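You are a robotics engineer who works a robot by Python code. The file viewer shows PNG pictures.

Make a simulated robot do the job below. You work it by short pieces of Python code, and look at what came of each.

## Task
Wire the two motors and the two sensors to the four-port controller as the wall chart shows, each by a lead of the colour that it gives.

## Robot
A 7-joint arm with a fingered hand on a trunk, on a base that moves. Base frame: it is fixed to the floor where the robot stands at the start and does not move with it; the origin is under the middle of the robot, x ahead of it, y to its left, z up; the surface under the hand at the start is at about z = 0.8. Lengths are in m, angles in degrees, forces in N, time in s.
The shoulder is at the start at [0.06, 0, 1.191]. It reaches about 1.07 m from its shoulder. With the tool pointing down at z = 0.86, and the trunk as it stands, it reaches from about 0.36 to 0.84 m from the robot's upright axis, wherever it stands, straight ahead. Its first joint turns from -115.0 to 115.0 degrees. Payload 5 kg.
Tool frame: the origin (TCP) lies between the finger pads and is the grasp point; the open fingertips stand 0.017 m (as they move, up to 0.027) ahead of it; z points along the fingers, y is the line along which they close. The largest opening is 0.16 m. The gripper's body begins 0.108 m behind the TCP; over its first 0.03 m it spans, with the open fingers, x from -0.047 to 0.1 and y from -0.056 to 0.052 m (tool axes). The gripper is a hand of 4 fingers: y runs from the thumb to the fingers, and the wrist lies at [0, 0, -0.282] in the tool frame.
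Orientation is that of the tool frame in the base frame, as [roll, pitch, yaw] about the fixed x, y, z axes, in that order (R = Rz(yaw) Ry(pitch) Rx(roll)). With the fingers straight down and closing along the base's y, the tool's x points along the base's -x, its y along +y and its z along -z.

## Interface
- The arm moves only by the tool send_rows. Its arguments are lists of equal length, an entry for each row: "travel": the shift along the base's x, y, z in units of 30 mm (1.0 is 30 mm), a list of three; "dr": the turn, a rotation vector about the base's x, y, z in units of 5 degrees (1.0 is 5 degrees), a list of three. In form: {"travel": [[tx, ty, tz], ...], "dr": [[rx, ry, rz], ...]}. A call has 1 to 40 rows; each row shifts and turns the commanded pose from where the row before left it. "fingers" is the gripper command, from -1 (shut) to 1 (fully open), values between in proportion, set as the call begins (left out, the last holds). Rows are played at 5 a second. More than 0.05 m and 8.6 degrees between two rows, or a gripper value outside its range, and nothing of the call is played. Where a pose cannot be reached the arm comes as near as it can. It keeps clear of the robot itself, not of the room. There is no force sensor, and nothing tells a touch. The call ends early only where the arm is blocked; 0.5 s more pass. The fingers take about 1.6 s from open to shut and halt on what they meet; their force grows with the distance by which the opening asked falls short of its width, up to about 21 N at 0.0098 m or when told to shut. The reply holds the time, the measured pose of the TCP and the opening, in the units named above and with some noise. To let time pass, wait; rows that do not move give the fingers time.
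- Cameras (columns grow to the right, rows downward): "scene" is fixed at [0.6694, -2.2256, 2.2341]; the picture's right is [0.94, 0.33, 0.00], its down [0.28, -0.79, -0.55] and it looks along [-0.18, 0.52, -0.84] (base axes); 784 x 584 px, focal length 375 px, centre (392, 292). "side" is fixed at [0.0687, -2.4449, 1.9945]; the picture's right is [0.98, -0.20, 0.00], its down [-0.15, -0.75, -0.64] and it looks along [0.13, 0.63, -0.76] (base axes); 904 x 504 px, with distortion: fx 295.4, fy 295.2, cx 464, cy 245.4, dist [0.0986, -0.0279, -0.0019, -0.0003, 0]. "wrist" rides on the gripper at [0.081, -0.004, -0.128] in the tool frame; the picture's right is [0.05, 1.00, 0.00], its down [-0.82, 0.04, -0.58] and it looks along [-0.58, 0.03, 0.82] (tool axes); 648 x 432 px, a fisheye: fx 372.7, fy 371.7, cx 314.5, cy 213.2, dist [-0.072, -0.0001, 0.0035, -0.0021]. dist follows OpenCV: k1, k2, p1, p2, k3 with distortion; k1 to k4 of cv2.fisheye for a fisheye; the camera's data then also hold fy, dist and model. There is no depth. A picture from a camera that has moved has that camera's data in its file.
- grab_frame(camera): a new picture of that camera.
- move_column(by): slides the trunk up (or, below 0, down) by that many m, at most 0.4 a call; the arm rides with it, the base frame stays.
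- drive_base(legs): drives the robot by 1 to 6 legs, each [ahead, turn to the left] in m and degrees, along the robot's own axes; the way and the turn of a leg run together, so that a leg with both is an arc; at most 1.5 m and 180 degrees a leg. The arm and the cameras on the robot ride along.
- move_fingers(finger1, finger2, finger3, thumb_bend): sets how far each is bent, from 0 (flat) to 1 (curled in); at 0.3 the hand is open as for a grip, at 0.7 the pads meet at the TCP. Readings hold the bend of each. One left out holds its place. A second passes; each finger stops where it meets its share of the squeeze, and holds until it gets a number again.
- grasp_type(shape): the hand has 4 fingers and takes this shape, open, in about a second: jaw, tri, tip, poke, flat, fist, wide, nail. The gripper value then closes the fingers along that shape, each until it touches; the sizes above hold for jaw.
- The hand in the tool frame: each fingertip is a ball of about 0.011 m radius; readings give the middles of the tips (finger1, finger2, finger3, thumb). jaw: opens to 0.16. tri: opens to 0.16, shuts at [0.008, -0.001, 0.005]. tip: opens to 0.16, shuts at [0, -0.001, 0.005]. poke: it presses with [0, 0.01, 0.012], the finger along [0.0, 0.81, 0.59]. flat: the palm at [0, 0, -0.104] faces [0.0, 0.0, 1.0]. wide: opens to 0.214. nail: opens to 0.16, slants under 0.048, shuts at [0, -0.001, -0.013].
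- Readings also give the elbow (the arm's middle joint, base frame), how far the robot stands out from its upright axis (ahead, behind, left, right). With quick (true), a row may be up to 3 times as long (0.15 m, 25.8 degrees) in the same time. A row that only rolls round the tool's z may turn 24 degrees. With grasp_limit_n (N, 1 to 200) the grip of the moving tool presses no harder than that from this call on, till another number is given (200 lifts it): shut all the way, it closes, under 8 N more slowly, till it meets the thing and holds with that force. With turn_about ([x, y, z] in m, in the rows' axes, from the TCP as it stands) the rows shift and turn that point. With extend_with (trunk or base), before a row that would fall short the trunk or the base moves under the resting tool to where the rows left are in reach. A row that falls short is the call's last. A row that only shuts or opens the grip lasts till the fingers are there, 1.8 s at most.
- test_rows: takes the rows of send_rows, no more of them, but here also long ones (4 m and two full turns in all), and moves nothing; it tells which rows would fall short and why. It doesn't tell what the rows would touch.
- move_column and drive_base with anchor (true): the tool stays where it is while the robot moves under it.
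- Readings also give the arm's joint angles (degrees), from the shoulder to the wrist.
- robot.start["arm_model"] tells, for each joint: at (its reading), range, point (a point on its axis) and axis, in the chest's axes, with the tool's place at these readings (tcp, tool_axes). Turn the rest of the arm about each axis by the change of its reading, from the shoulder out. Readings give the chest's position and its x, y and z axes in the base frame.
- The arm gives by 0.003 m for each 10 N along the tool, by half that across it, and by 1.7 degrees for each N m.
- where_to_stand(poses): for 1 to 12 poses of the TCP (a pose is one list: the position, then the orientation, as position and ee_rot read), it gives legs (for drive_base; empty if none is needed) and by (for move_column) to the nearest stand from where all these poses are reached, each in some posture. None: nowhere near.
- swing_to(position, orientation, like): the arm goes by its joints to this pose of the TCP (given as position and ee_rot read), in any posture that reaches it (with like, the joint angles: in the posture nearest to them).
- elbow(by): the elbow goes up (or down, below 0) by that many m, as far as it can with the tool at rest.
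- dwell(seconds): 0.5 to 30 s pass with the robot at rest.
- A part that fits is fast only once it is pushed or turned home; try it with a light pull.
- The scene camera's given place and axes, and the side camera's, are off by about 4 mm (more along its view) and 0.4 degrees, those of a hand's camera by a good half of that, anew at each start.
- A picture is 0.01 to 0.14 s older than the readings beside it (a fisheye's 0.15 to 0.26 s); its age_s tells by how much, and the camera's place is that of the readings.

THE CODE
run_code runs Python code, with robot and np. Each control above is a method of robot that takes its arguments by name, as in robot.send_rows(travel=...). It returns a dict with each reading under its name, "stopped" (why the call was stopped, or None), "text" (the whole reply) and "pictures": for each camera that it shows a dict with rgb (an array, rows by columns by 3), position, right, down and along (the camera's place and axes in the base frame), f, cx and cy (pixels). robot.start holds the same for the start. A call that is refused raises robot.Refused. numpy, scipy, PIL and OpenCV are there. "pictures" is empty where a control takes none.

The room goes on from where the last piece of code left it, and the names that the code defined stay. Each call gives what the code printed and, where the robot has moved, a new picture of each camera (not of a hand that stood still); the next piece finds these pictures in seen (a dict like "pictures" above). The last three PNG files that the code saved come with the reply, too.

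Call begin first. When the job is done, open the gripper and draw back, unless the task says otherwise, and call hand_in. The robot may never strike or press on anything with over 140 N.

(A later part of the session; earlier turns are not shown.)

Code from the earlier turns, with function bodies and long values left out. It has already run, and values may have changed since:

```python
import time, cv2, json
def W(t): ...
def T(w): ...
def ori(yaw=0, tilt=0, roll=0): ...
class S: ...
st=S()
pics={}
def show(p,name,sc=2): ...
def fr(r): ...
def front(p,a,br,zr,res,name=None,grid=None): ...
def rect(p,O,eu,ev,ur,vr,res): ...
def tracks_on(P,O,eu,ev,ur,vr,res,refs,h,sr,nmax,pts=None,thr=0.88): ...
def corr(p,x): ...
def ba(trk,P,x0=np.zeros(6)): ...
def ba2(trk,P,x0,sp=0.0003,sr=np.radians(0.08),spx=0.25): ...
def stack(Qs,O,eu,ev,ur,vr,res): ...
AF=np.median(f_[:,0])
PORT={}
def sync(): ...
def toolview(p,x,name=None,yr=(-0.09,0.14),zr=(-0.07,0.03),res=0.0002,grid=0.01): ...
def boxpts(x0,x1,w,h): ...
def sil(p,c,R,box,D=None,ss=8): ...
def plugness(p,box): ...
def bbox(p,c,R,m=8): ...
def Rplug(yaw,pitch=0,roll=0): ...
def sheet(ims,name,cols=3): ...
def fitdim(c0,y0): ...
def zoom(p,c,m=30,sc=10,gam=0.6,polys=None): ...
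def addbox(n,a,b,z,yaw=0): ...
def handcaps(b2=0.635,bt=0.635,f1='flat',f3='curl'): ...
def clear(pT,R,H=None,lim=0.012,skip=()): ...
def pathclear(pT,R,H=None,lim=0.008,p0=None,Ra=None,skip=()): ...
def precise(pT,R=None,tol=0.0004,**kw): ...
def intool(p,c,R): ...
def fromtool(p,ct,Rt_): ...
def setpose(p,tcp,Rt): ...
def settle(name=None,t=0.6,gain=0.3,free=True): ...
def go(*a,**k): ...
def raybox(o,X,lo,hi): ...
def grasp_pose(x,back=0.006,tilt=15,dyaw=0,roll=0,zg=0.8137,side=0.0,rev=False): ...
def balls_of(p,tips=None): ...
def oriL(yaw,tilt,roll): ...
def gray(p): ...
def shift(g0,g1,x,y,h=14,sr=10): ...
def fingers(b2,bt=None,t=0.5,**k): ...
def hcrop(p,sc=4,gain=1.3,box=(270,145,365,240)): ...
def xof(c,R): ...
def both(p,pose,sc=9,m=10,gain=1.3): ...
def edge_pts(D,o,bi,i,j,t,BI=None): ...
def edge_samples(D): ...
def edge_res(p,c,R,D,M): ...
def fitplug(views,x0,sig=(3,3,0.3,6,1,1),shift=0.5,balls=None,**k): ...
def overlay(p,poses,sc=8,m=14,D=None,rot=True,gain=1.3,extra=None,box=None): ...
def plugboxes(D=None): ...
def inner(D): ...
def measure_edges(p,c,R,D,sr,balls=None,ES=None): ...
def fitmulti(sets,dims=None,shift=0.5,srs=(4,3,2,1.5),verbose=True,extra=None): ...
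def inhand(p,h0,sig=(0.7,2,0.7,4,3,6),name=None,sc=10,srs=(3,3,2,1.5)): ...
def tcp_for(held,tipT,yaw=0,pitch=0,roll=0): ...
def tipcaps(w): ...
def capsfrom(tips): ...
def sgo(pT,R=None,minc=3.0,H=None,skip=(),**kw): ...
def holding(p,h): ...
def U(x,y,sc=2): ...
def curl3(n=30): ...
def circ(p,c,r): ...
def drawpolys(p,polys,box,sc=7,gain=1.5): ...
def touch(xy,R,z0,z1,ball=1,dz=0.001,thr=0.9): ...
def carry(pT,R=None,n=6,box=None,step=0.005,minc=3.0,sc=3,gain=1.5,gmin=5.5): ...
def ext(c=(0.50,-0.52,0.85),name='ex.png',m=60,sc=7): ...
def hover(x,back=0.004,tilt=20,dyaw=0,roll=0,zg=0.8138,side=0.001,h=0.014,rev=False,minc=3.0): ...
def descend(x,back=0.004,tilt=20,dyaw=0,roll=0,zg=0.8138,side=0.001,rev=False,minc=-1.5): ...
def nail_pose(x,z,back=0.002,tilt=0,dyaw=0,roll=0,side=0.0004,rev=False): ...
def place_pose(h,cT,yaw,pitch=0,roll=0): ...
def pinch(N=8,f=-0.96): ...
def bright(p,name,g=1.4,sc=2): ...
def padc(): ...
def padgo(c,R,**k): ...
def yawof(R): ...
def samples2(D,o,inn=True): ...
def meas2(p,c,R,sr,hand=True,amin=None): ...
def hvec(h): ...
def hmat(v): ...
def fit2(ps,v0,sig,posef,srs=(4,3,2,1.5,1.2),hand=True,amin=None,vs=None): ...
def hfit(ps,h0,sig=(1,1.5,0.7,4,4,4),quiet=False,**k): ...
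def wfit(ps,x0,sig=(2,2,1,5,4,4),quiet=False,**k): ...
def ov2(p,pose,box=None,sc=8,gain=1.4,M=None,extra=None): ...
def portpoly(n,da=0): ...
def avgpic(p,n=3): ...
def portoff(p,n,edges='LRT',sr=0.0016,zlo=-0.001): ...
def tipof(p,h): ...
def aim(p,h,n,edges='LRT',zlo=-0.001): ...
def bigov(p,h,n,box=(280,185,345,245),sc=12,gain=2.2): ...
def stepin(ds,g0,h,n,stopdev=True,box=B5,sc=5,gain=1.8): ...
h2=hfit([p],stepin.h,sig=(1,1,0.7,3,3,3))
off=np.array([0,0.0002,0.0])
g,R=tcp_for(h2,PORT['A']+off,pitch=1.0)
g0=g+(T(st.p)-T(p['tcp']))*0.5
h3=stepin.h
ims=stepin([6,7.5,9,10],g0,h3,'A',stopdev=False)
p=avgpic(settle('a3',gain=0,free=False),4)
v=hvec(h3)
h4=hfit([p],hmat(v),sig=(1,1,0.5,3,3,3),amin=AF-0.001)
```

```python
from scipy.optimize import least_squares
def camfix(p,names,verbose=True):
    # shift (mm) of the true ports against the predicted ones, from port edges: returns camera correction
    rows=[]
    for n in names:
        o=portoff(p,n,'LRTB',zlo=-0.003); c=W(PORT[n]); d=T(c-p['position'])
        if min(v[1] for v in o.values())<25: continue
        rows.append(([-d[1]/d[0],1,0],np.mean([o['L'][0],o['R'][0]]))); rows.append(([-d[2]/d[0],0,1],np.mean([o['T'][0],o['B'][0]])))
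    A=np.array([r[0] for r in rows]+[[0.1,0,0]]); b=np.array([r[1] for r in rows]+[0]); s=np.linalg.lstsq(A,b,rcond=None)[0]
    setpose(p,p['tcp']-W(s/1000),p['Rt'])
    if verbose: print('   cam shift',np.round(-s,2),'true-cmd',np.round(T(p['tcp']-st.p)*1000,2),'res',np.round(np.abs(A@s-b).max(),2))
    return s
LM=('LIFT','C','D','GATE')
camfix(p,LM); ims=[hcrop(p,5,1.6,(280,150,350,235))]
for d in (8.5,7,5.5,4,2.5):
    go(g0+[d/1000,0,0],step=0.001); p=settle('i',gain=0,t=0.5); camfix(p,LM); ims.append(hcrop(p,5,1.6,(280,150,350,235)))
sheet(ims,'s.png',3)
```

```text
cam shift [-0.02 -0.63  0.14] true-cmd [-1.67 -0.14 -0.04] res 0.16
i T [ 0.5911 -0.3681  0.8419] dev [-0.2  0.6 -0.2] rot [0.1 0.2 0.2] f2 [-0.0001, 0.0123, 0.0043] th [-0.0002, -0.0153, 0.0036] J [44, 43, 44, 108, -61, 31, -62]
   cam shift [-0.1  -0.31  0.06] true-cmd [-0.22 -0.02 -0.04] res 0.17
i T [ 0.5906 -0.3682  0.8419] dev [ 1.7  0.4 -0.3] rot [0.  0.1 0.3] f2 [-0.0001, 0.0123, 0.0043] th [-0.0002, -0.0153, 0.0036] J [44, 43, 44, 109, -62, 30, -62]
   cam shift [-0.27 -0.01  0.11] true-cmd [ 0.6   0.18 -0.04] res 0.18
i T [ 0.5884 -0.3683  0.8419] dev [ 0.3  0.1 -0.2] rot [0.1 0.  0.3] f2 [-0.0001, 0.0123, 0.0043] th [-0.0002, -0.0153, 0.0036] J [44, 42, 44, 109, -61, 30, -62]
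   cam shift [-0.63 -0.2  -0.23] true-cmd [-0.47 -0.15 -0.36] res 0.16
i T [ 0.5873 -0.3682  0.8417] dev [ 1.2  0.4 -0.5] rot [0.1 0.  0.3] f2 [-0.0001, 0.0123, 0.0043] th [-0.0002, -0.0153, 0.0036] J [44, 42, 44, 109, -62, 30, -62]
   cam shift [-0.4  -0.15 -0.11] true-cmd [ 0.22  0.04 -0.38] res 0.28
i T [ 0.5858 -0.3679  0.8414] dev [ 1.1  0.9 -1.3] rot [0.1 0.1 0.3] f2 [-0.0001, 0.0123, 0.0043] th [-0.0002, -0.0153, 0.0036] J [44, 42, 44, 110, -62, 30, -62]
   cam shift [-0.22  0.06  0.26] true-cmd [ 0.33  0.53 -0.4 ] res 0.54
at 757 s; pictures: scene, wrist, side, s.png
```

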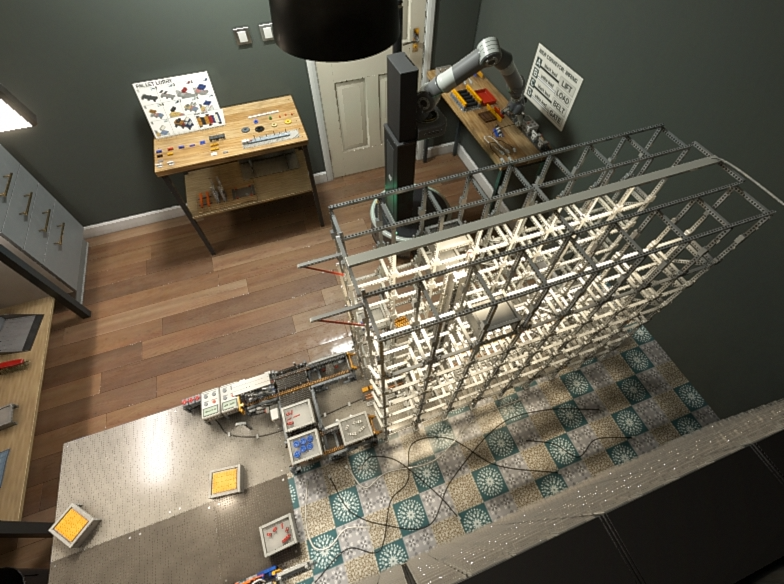

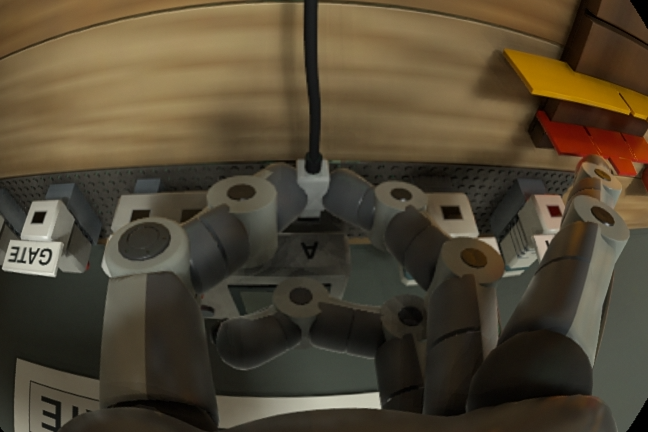

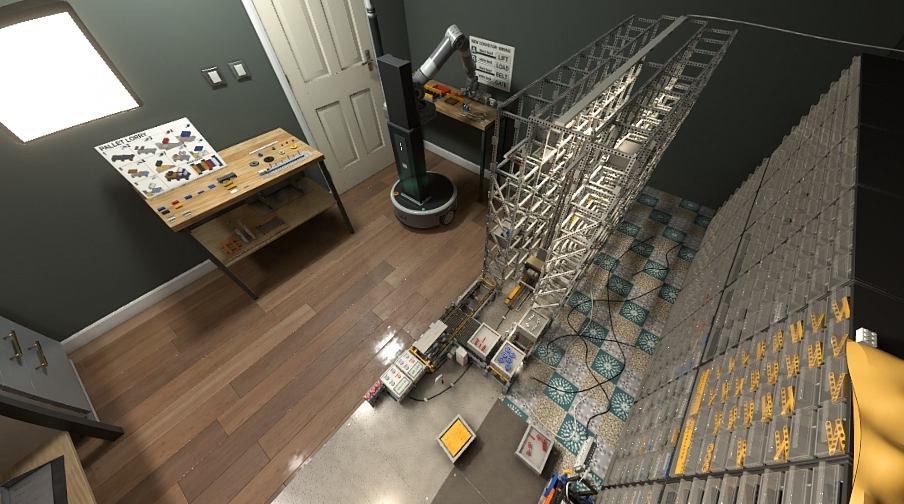

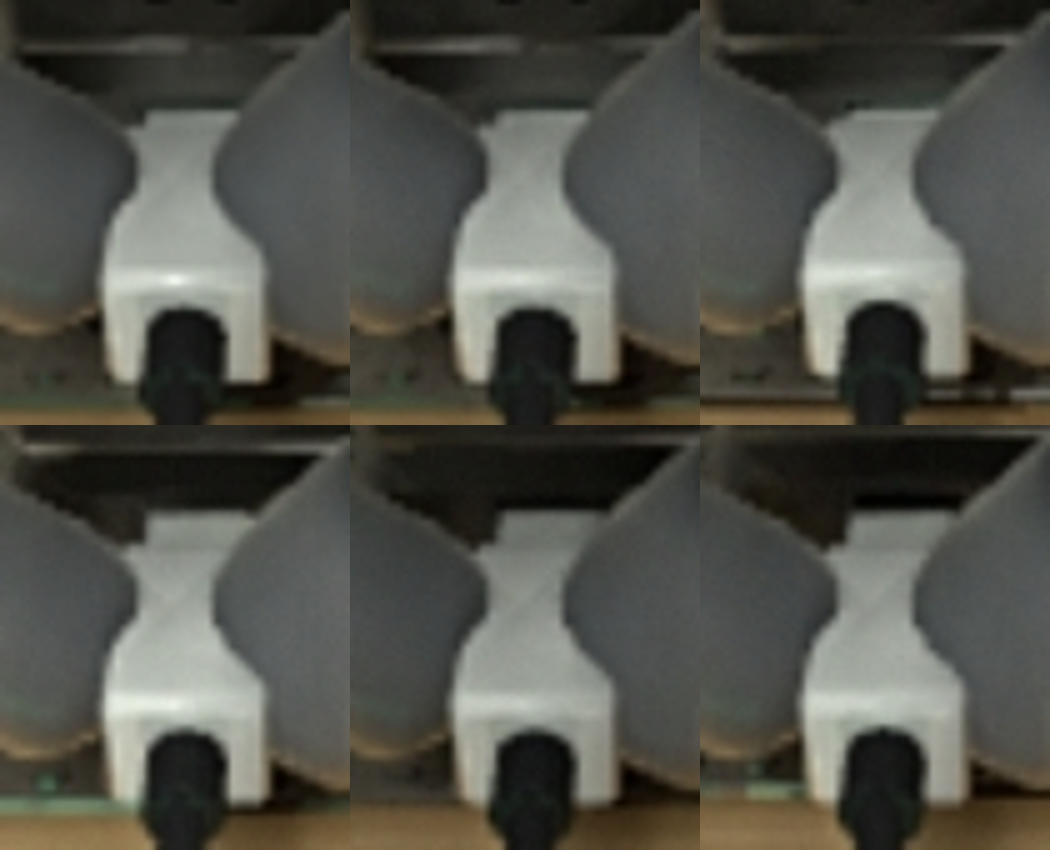

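```python
p=avgpic(settle('a4',gain=0),3); camfix(p,LM)
v=hvec(h3); v[0]+=2.6; v[2]-=1.0
h4=hfit([p],hmat(v),sig=(1,1,0.5,3,3,3)); rel=aim(p,h4,'A',zlo=0.002)
ims=[ov2(p,fromtool(p,*h4),box=(280,150,350,235),sc=5,gain=1.6,extra=[portpoly('A')])]
def track(p,p0,box=(300,150,326,178)):
    x0,y0,x1,y1=box; g=lambda q:cv2.resize(cv2.cvtColor(q['rgb'],cv2.COLOR_RGB2GRAY).astype(np.float32),None,fx=4,fy=4,interpolation=cv2.INTER_CUBIC)
    a=g(p0)[y0*4:y1*4,x0*4:x1*4]; b=g(p)[(y0-10)*4:(y1+10)*4,(x0-10)*4:(x1+10)*4]
    m=cv2.matchTemplate(b,a,cv2.TM_CCOEFF_NORMED); k=np.unravel_index(np.argmax(m),m.shape); return (k[1]-40)/4,(k[0]-40)/4
pref=p
for d in (3.5,4.2,4.9,5.6,6.3,7.0,7.7,8.4,9.1,9.8):
    go(g0+[d/1000,0,0],step=0.001); r=robot.dwell(seconds=0.5); st.last=r
    import io,contextlib
    with contextlib.redirect_stdout(io.StringIO()): p=avgpic(settle('i',gain=0,t=0.5),2)
    camfix(p,LM,False); tr=track(p,pref,(303,158,324,178))
    print(d,'true-cmd',np.round(T(p['tcp']-st.p)*1000,2),'true',round((T(p['tcp'])[0]-g0[0])*1000,2),'plug px',tr); ims.append(hcrop(p,5,1.6,(280,150,350,235)))
sheet(ims,'s.png',4)
```

```text
a4 T [ 0.5858 -0.3679  0.8414] dev [ 1.1  0.9 -1.3] rot [0.1 0.1 0.3] f2 [-0.0001, 0.0123, 0.0043] th [-0.0002, -0.0153, 0.0036] J [44, 42, 44, 110, -62, 30, -62]
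   cam shift [-0.21  0.07  0.24] true-cmd [ 0.34  0.55 -0.42] res 0.56
hand xyz,pitch,yaw,roll [  1.32  -1.39   5.62 -18.58  -0.11  -3.24] sd [0.29 0.07 0.46 0.37 0.3  1.21] n 27 med 0.18
 port edges {'L': (0.87, 5), 'R': (0.08, 104), 'T': (0.21, 32)} tip rel [-1.05  0.37 -0.31] ypr [-0.2  1.9  0.1]
3.5 true-cmd [ 0.24  0.1  -0.47] true 3.74 plug px (np.float64(0.25), np.float64(-0.75))
4.2 true-cmd [-0.47  0.11 -0.46] true 3.73 plug px (np.float64(0.25), np.float64(-0.75))
4.9 true-cmd [-0.35 -0.06 -0.6 ] true 4.55 plug px (np.float64(0.0), np.float64(-0.75))
5.6 true-cmd [-0.42 -0.31  0.31] true 5.18 plug px (np.float64(-0.25), np.float64(0.25))
6.3 true-cmd [-0.64 -0.45  0.29] true 5.66 plug px (np.float64(-0.25), np.float64(0.25))
7.0 true-cmd [-0.85 -0.59 -0.47] true 6.15 plug px (np.float64(-0.5), np.float64(-0.75))
7.7 true-cmd [-1.44 -0.58 -0.49] true 6.26 plug px (np.float64(-0.5), np.float64(-0.75))
8.4 true-cmd [-1.8  -0.64 -0.53] true 6.6 plug px (np.float64(-0.5), np.float64(-0.75))
9.1 true-cmd [-1.6  -0.48 -0.51] true 7.5 plug px (np.float64(-0.25), np.float64(-1.0))
9.8 true-cmd [-1.59 -0.32 -0.43] true 8.21 plug px (np.float64(-0.25), np.float64(-0.75))
at 772 s; pictures: scene, wrist, side, s.png
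```

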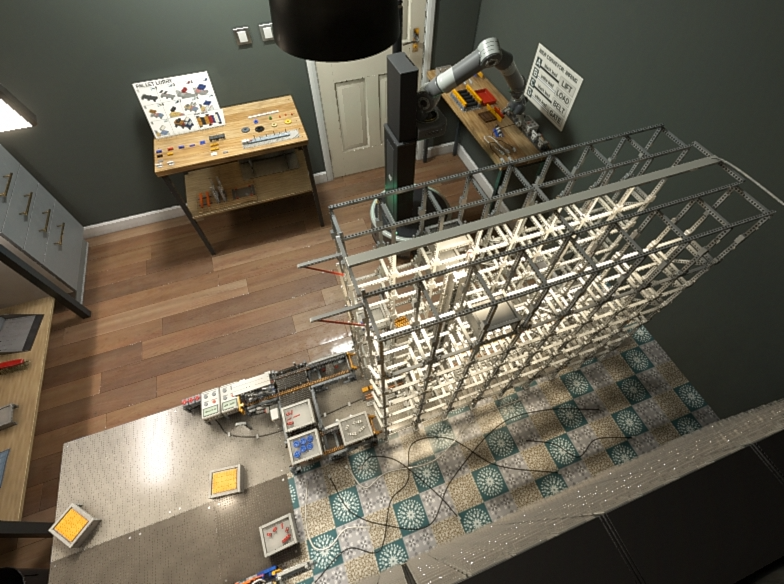

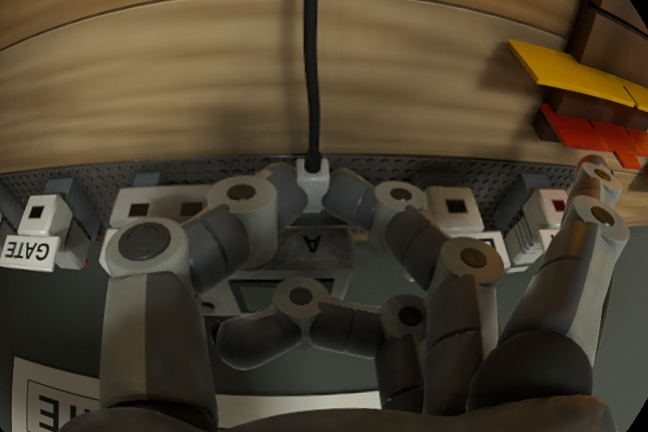

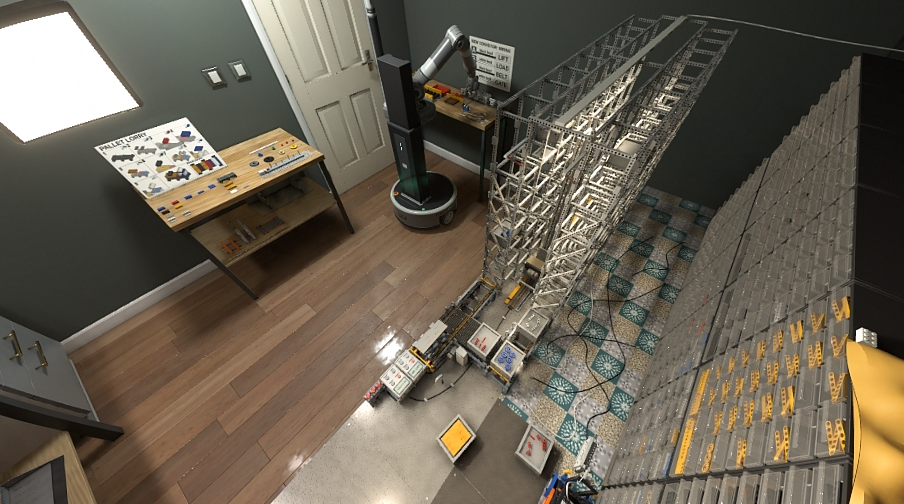

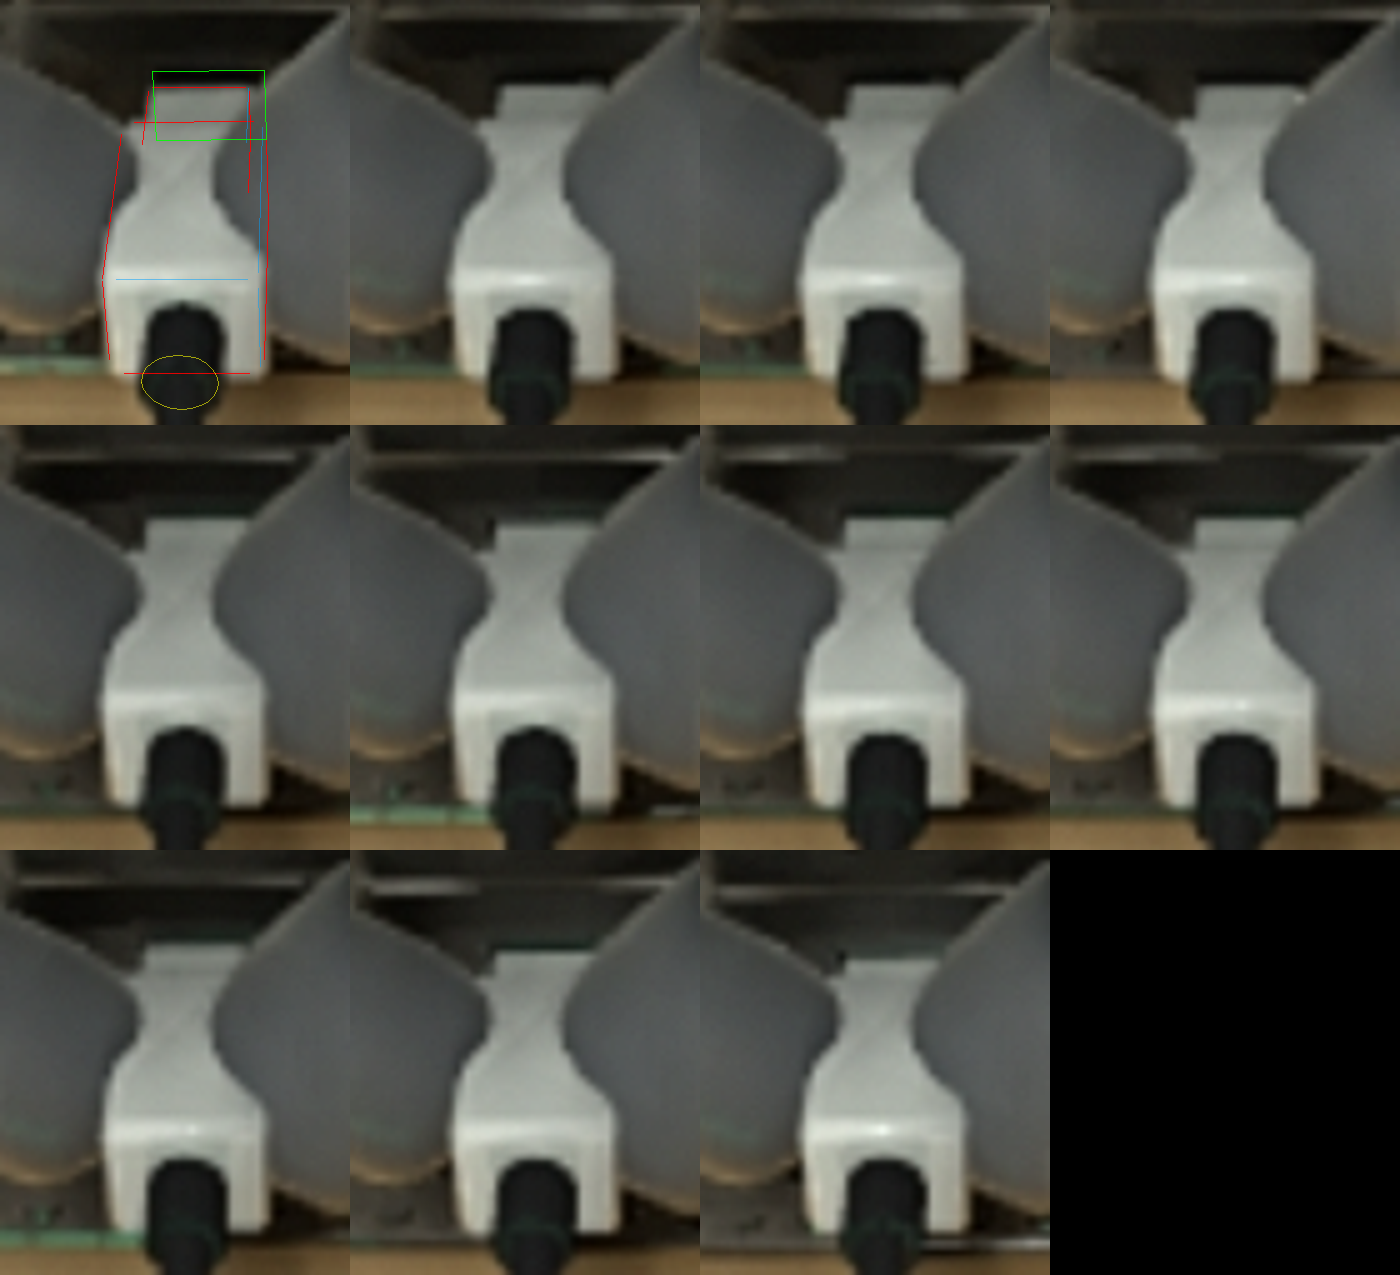

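```python
go(g0+[0.0083,-0.0003,-0.0003],step=0.001)
r=robot.move_fingers(finger2=0.645,thumb_bend=0.635); st.last=r; fr(r)
r=robot.move_fingers(finger2=0.645,thumb_bend=0.635); st.last=r; fr(r)
p=avgpic(settle('a5',gain=0),2); camfix(p,LM); ims=[hcrop(p,6,1.6,(270,140,360,235))]
sgo(T(st.p)+[-0.012,0,0.012],step=0.003,minc=-1)
sgo(T(st.p)+[-0.015,0,0.02],ori(0,10,2),step=0.005,minc=0)
pa=avgpic(settle('a6'),2); camfix(pa,LM)
ims.append(zoom(pa,W(PORT['A']+[-0.012,0,0]),m=45,sc=6))
sheet(ims,'s.png',2); show(pa,'w.png',2)
```

```text
w 0.1414 bend [0.0, 0.65, 1.0, 0.63] tips [[0.0307, 0.1258, -0.0165], [-0.0007, 0.0213, 0.0055], [-0.0302, -0.0249, -0.0516], [-0.0001, -0.0263, 0.0046]] None
w 0.1422 bend [0.0, 0.64, 1.0, 0.63] tips [[0.0307, 0.1258, -0.0165], [0.0003, 0.0216, 0.0062], [-0.0302, -0.0249, -0.0516], [-0.0005, -0.0265, 0.004]] None
a5 T [ 0.5914 -0.3685  0.8415] dev [ 0.8  0.4 -0.4] rot [0.1 0.1 0.4] f2 [0.0003, 0.0216, 0.0062] th [-0.0005, -0.0265, 0.004] J [44, 43, 44, 109, -61, 31, -62]
code107:12: RuntimeWarning: invalid value encountered in scalar divide
  out[e]=(round(sg*float((ss[5:-5]*w).sum()/w.sum())*1000,2),round(float(g[k])))
   cam shift [-0.7  -0.39  0.14] true-cmd [-0.29 -0.19 -0.06] res 0.15
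clear {'f2/ctrl': 2.4, 'th/ctrl': 1.0, 'f1/red': 5.3}
a6 T [ 0.5638 -0.3691  0.8735] dev [-0.5 -0.9 -0.5] rot [ 0.  -0.2  0.2] f2 [0.0003, 0.0216, 0.0062] th [-0.0005, -0.0265, 0.004] J [45, 42, 49, 104, -55, 50, -78]
   cam shift [-0.64  0.24  0.3 ] true-cmd [-0.75  0.06  0.2 ] res 0.15
at 779 s; pictures: scene, wrist, side, s.png, w.png
```

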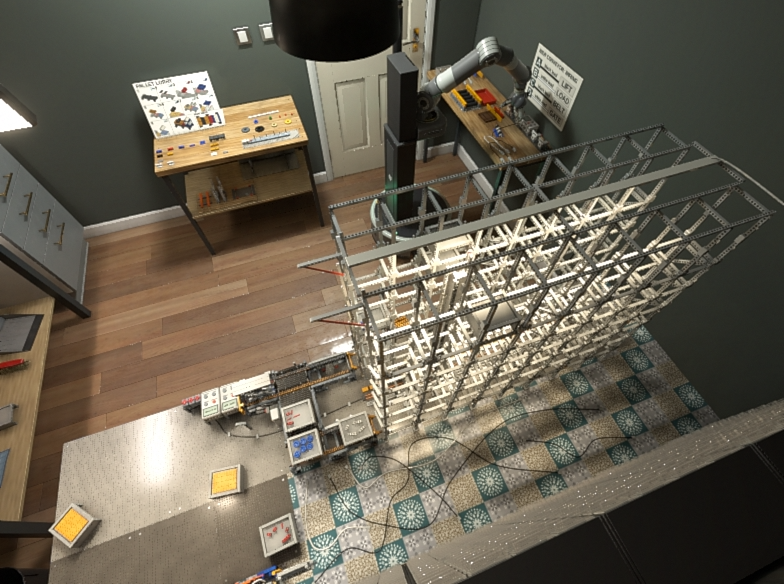

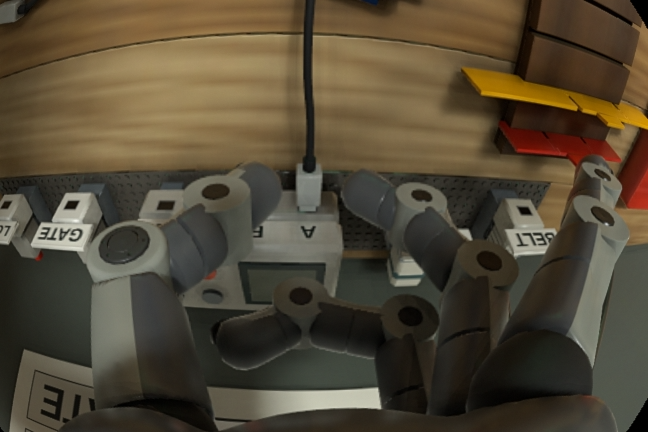

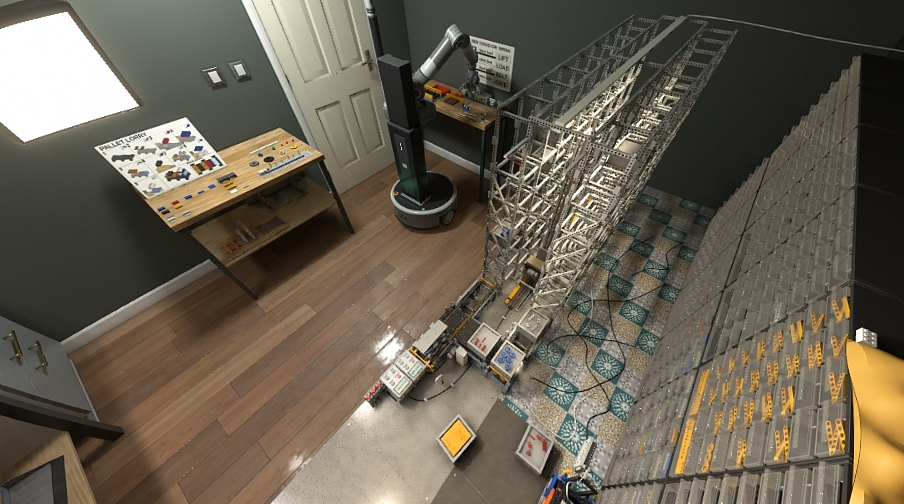

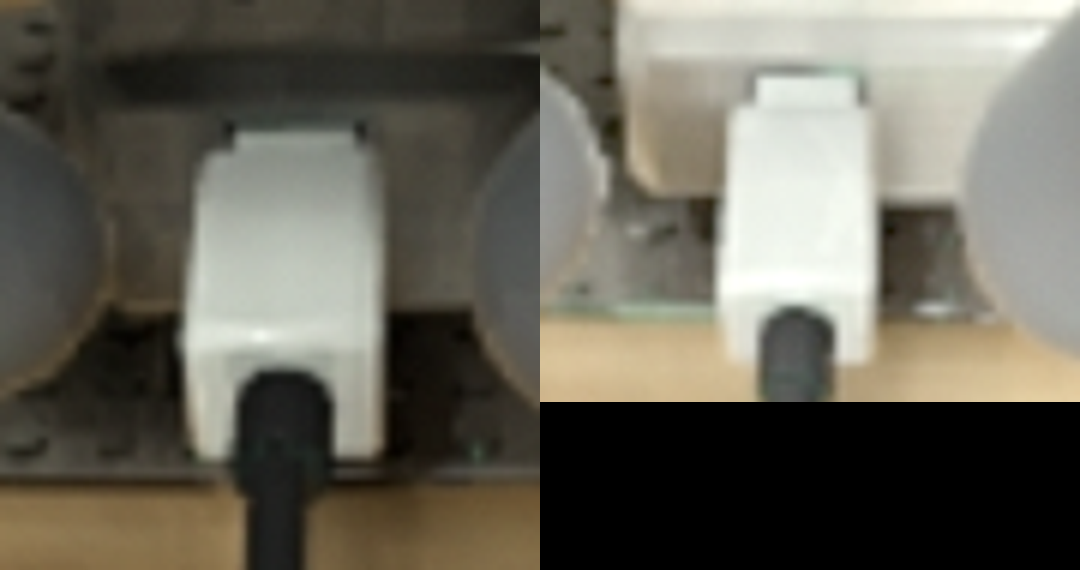

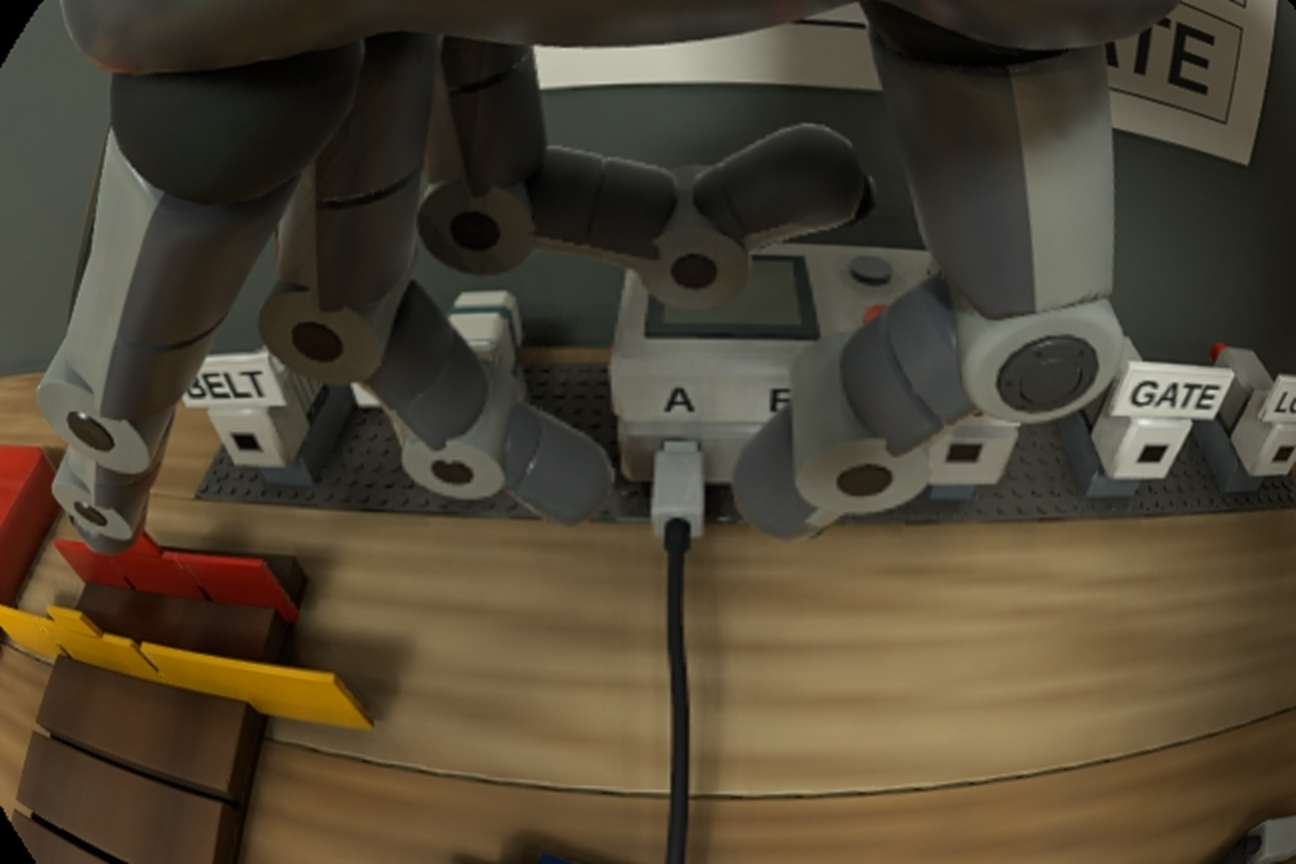

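```python
import warnings; warnings.filterwarnings('ignore')
sgo([0.575,-0.37,0.885],ori(0,-12,0),step=0.01,minc=3)
pb=avgpic(settle('a7'),2); camfix(pb,('LIFT','BELT','C','D','GATE'))
xa=wfit([pics['a5'],pics['a6'],pb],[591.5,-369.8,836.5,0,0,0],sig=(2,1,1,4,4,4),amin=AF-0.001)
print('depth',xa[0]+18.95-AF*1000)
def wov(p,x,m=10,sc=8,gain=1.4,extra=None):
    pose=(W(np.array(x[:3])/1000),Rplug(*x[3:])); b=bbox(p,*pose,m); return ov2(p,pose,box=b,sc=sc,gain=gain,extra=extra)
sheet([wov(q,xa,extra=[portpoly('A')]) for q in (pics['a5'],pics['a6'],pb)],'s.png',3); show(pb,'w.png',2)
```

```text
a7 T [ 0.5749 -0.3701  0.8853] dev [-0.2 -0.2  0.7] rot [-0.1 -0.1 -0.2] f2 [0.0003, 0.0216, 0.0062] th [-0.0005, -0.0265, 0.004] J [30, 52, 41, 77, -58, 90, -101]
   cam shift [-0.38 -0.08 -0.07] true-cmd [-0.41 -0.11  0.07] res 0.73
world abz,yaw,pitch,roll [ 589.89 -369.97  836.49    0.82    0.6    -0.59] sd [0.25 0.04 0.33 0.25 1.45 0.53] n 157 med 0.26
depth 2.5686945965295536
at 781 s; pictures: scene, wrist, side, s.png, w.png
```

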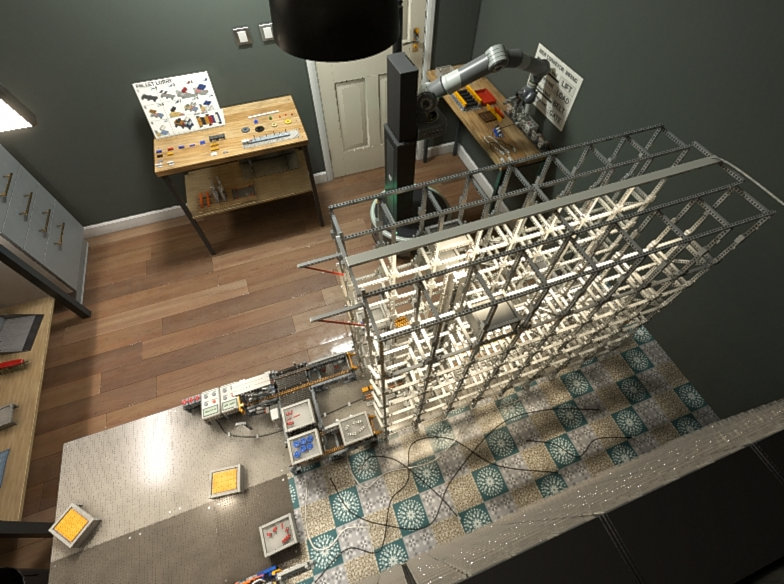

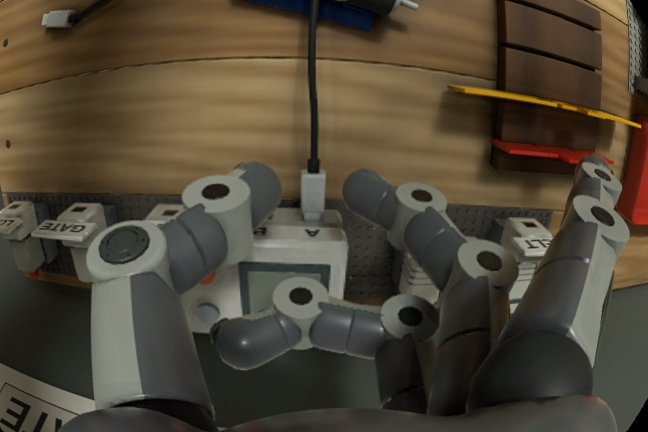

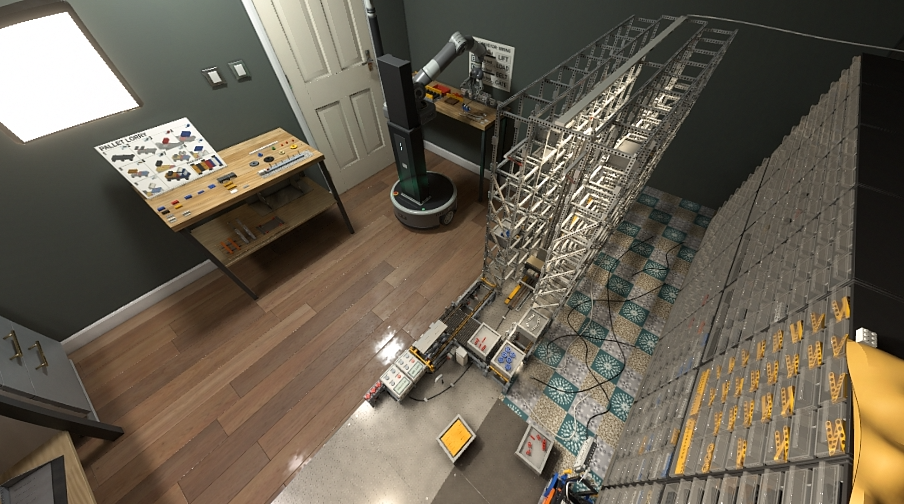

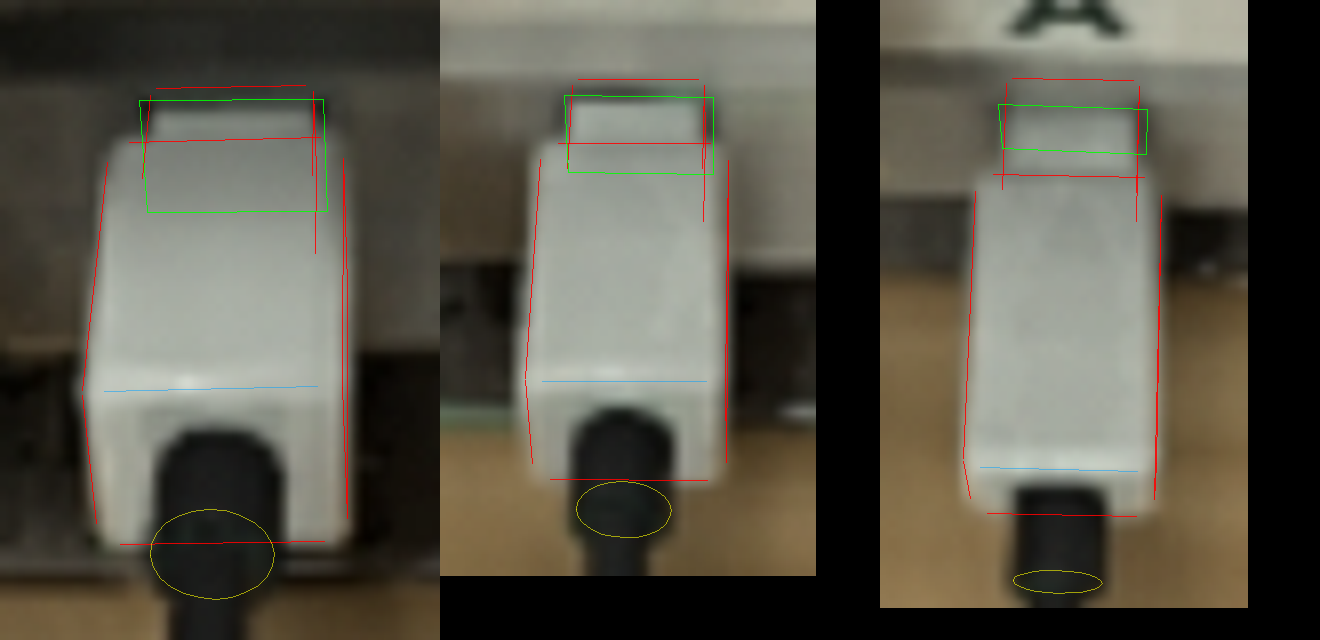

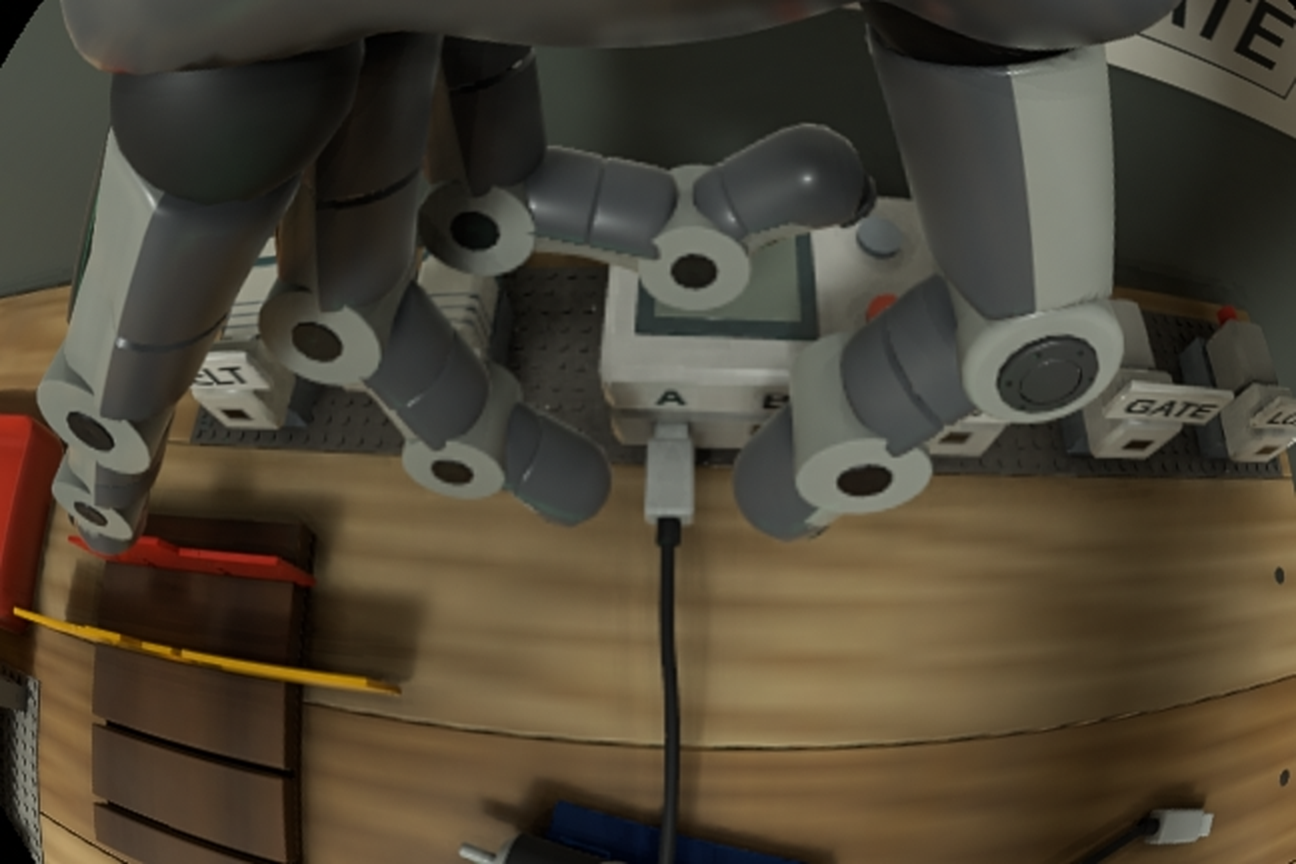

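```python
R=ori(0,20,3.7)
padgo([0.560,-0.3695,0.865],R,step=0.01); padgo([0.5655,-0.3695,0.8385],R,step=0.005,minc=1)
r=robot.move_fingers(finger2=0.69,thumb_bend=0.69); st.last=r; fr(r)
r=robot.move_fingers(finger2=0.69,thumb_bend=0.69); st.last=r; fr(r)
def quiet(f,*a,**k):
    with contextlib.redirect_stdout(io.StringIO()): return f(*a,**k)
B6=(275,165,355,255)
def pushlog(a_list,LM,n,R=None,box=B6):
    ims=[]; c=padc()
    for a in a_list:
        if a is not None: quiet(padgo,[a,c[1],c[2]],st.R,step=0.001,minc=-2)
        p=avgpic(quiet(settle,'i',gain=0,t=0.5),1); camfix(p,LM,False); t=st.last['fingertips']
        print(a,'true-cmd',np.round(T(p['tcp']-st.p)*1000,2),'tips',t[1],t[3]); ims.append(ov2(p,(W(PORT[n]-[0.01085,0,0]),Rplug(0)),box=box,sc=4,gain=1.5))
    return ims
ims=pushlog([0.5655,0.569,0.571,0.573,0.575,0.577,0.578,0.579],LM,'A'); sheet(ims,'s.png',4)
```

```text
w 0.1316 bend [0.0, 0.68, 1.0, 0.68] tips [[0.0307, 0.1258, -0.0165], [0.0001, 0.0146, 0.0071], [-0.0302, -0.0249, -0.0516], [0.0005, -0.0156, 0.0031]] None
w 0.1312 bend [0.0, 0.69, 1.0, 0.69] tips [[0.0307, 0.1258, -0.0165], [-0.0009, 0.0132, 0.0073], [-0.0302, -0.0249, -0.0516], [0.0, -0.0148, 0.0042]] None
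0.5655 true-cmd [ 0.26  0.35 -0.09] tips [-0.0009, 0.0132, 0.0073] [0.0, -0.0148, 0.0042]
0.569 true-cmd [0.34 0.02 0.12] tips [-0.0009, 0.0132, 0.0073] [-0.0004, -0.0141, 0.0043]
0.571 true-cmd [0.04 0.13 0.07] tips [-0.0004, 0.0142, 0.0058] [-0.0001, -0.0138, 0.0037]
0.573 true-cmd [-0.07 -1.28 -0.56] tips [-0.0009, 0.0143, 0.0059] [0.0004, -0.0135, 0.0047]
0.575 true-cmd [-1.7  -0.77 -1.45] tips [-0.0009, 0.0143, 0.0059] [0.0004, -0.0135, 0.0047]
0.577 true-cmd [-0.08 -0.28 -0.  ] tips [0.0005, 0.0164, 0.0083] [-0.0011, -0.017, 0.005]
0.578 true-cmd [-0.85 -0.52 -0.2 ] tips [0.0008, 0.0173, 0.0076] [0.0, -0.0139, 0.0046]
0.579 true-cmd [-1.14 -0.25 -0.64] tips [0.0008, 0.0173, 0.0076] [0.0, -0.0139, 0.0046]
at 797 s; pictures: scene, wrist, side, s.png
```

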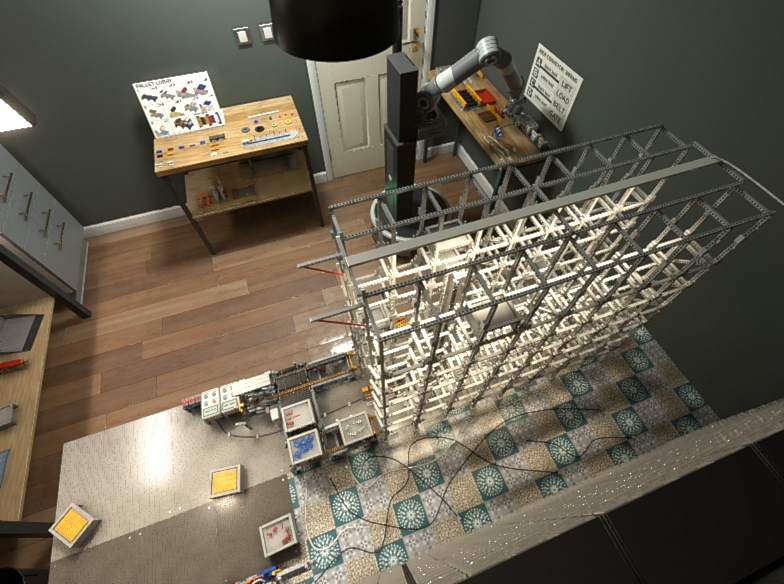

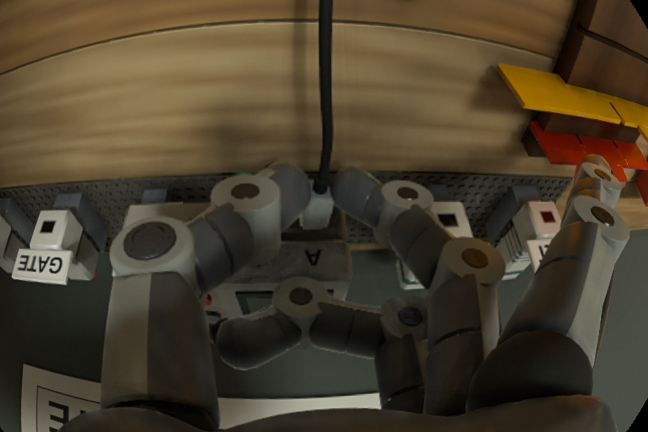

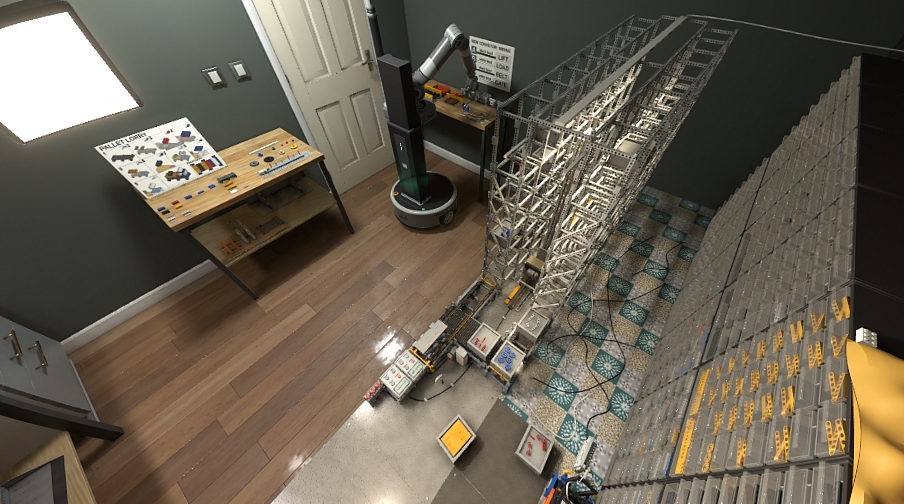

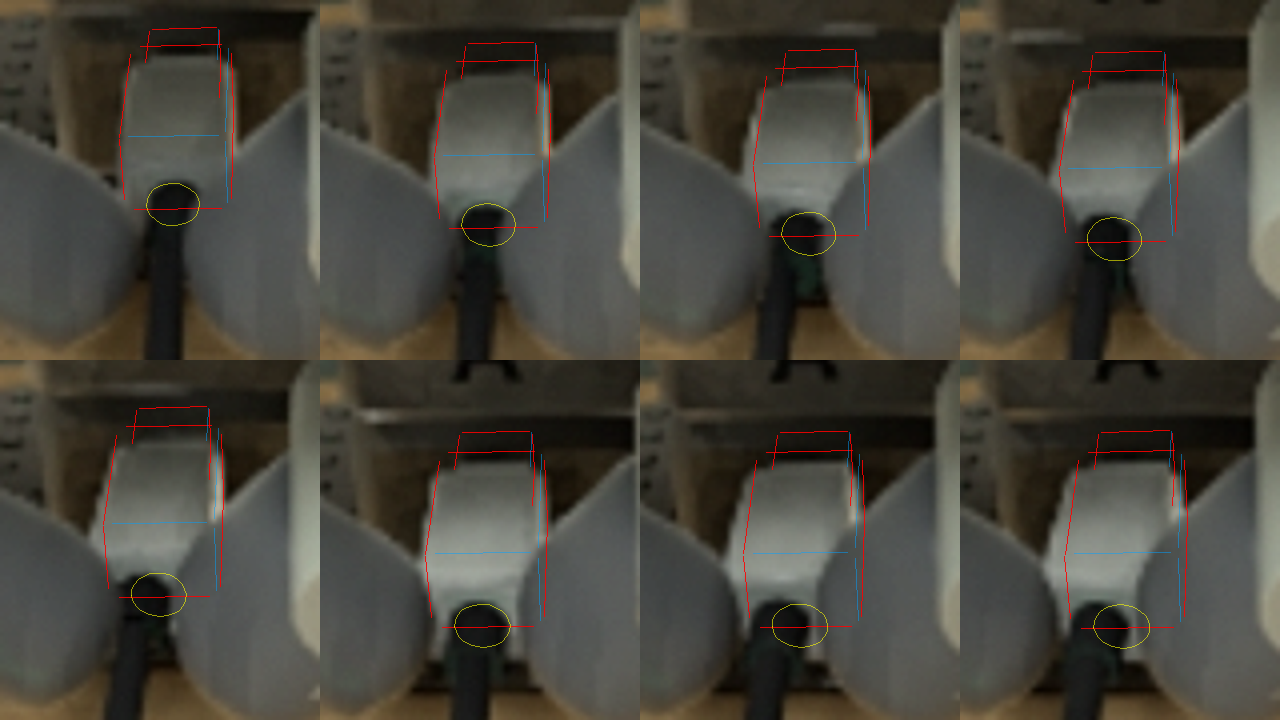

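```python
def openpads(f2=0.645,th=0.635):
    for i in range(3):
        r=robot.move_fingers(finger2=f2,thumb_bend=th); st.last=r
        if abs(r['bend'][1]-f2)<0.012 and abs(r['bend'][3]-th)<0.012: break
    return r
c=padc(); padgo(c+[-0.0012,0,0],st.R,step=0.001,minc=-2)
fr(openpads())
def depthof(n,x0=None,LM=('LIFT','BELT','C','D','GATE'),name='s.png'):
    b=PORT[n][1]; sgo(T(st.p)+[-0.004,0,0.012],step=0.006,minc=0)
    sgo([0.564,b,0.8735],ori(0,10,2),step=0.01,minc=0); pa=avgpic(quiet(settle,'da'),2); camfix(pa,LM)
    sgo([0.575,b,0.885],ori(0,-12,0),step=0.01,minc=3); pb=avgpic(quiet(settle,'db'),2); camfix(pb,LM)
    best=None
    for a0 in (590,593,595.5):
        x=wfit([pa,pb],[a0,b*1000,PORT[n][2]*1000,0,0,0],sig=(3,1,0.5,4,3,3),amin=AF-0.001,quiet=True); sc=fit2.med/np.sqrt(fit2.n)
        if best is None or sc<best[0]: best=(sc,x)
    x=best[1]; print(n,np.round(x,2),'depth',round(x[0]+18.95-AF*1000,2))
    sheet([wov(q,x,extra=[portpoly(n)]) for q in (pa,pb)],name,2); return x
xa=depthof('A')
```

```text
w 0.1414 bend [0.0, 0.64, 1.0, 0.64] tips [[0.0307, 0.1258, -0.0165], [0.0, 0.0218, 0.0067], [-0.0302, -0.0249, -0.0516], [-0.0008, -0.0256, 0.0042]] None
   cam shift [-0.17 -0.33  0.22] true-cmd [-0.04 -0.36  0.35] res 0.31
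   cam shift [ 0.07 -0.1   0.48] true-cmd [ 0.02 -0.21  0.33] res 0.3
A [ 590.46 -368.57  836.69   -4.14    1.69   -1.46] depth 3.14
at 803 s; pictures: scene, wrist, side, s.png
```

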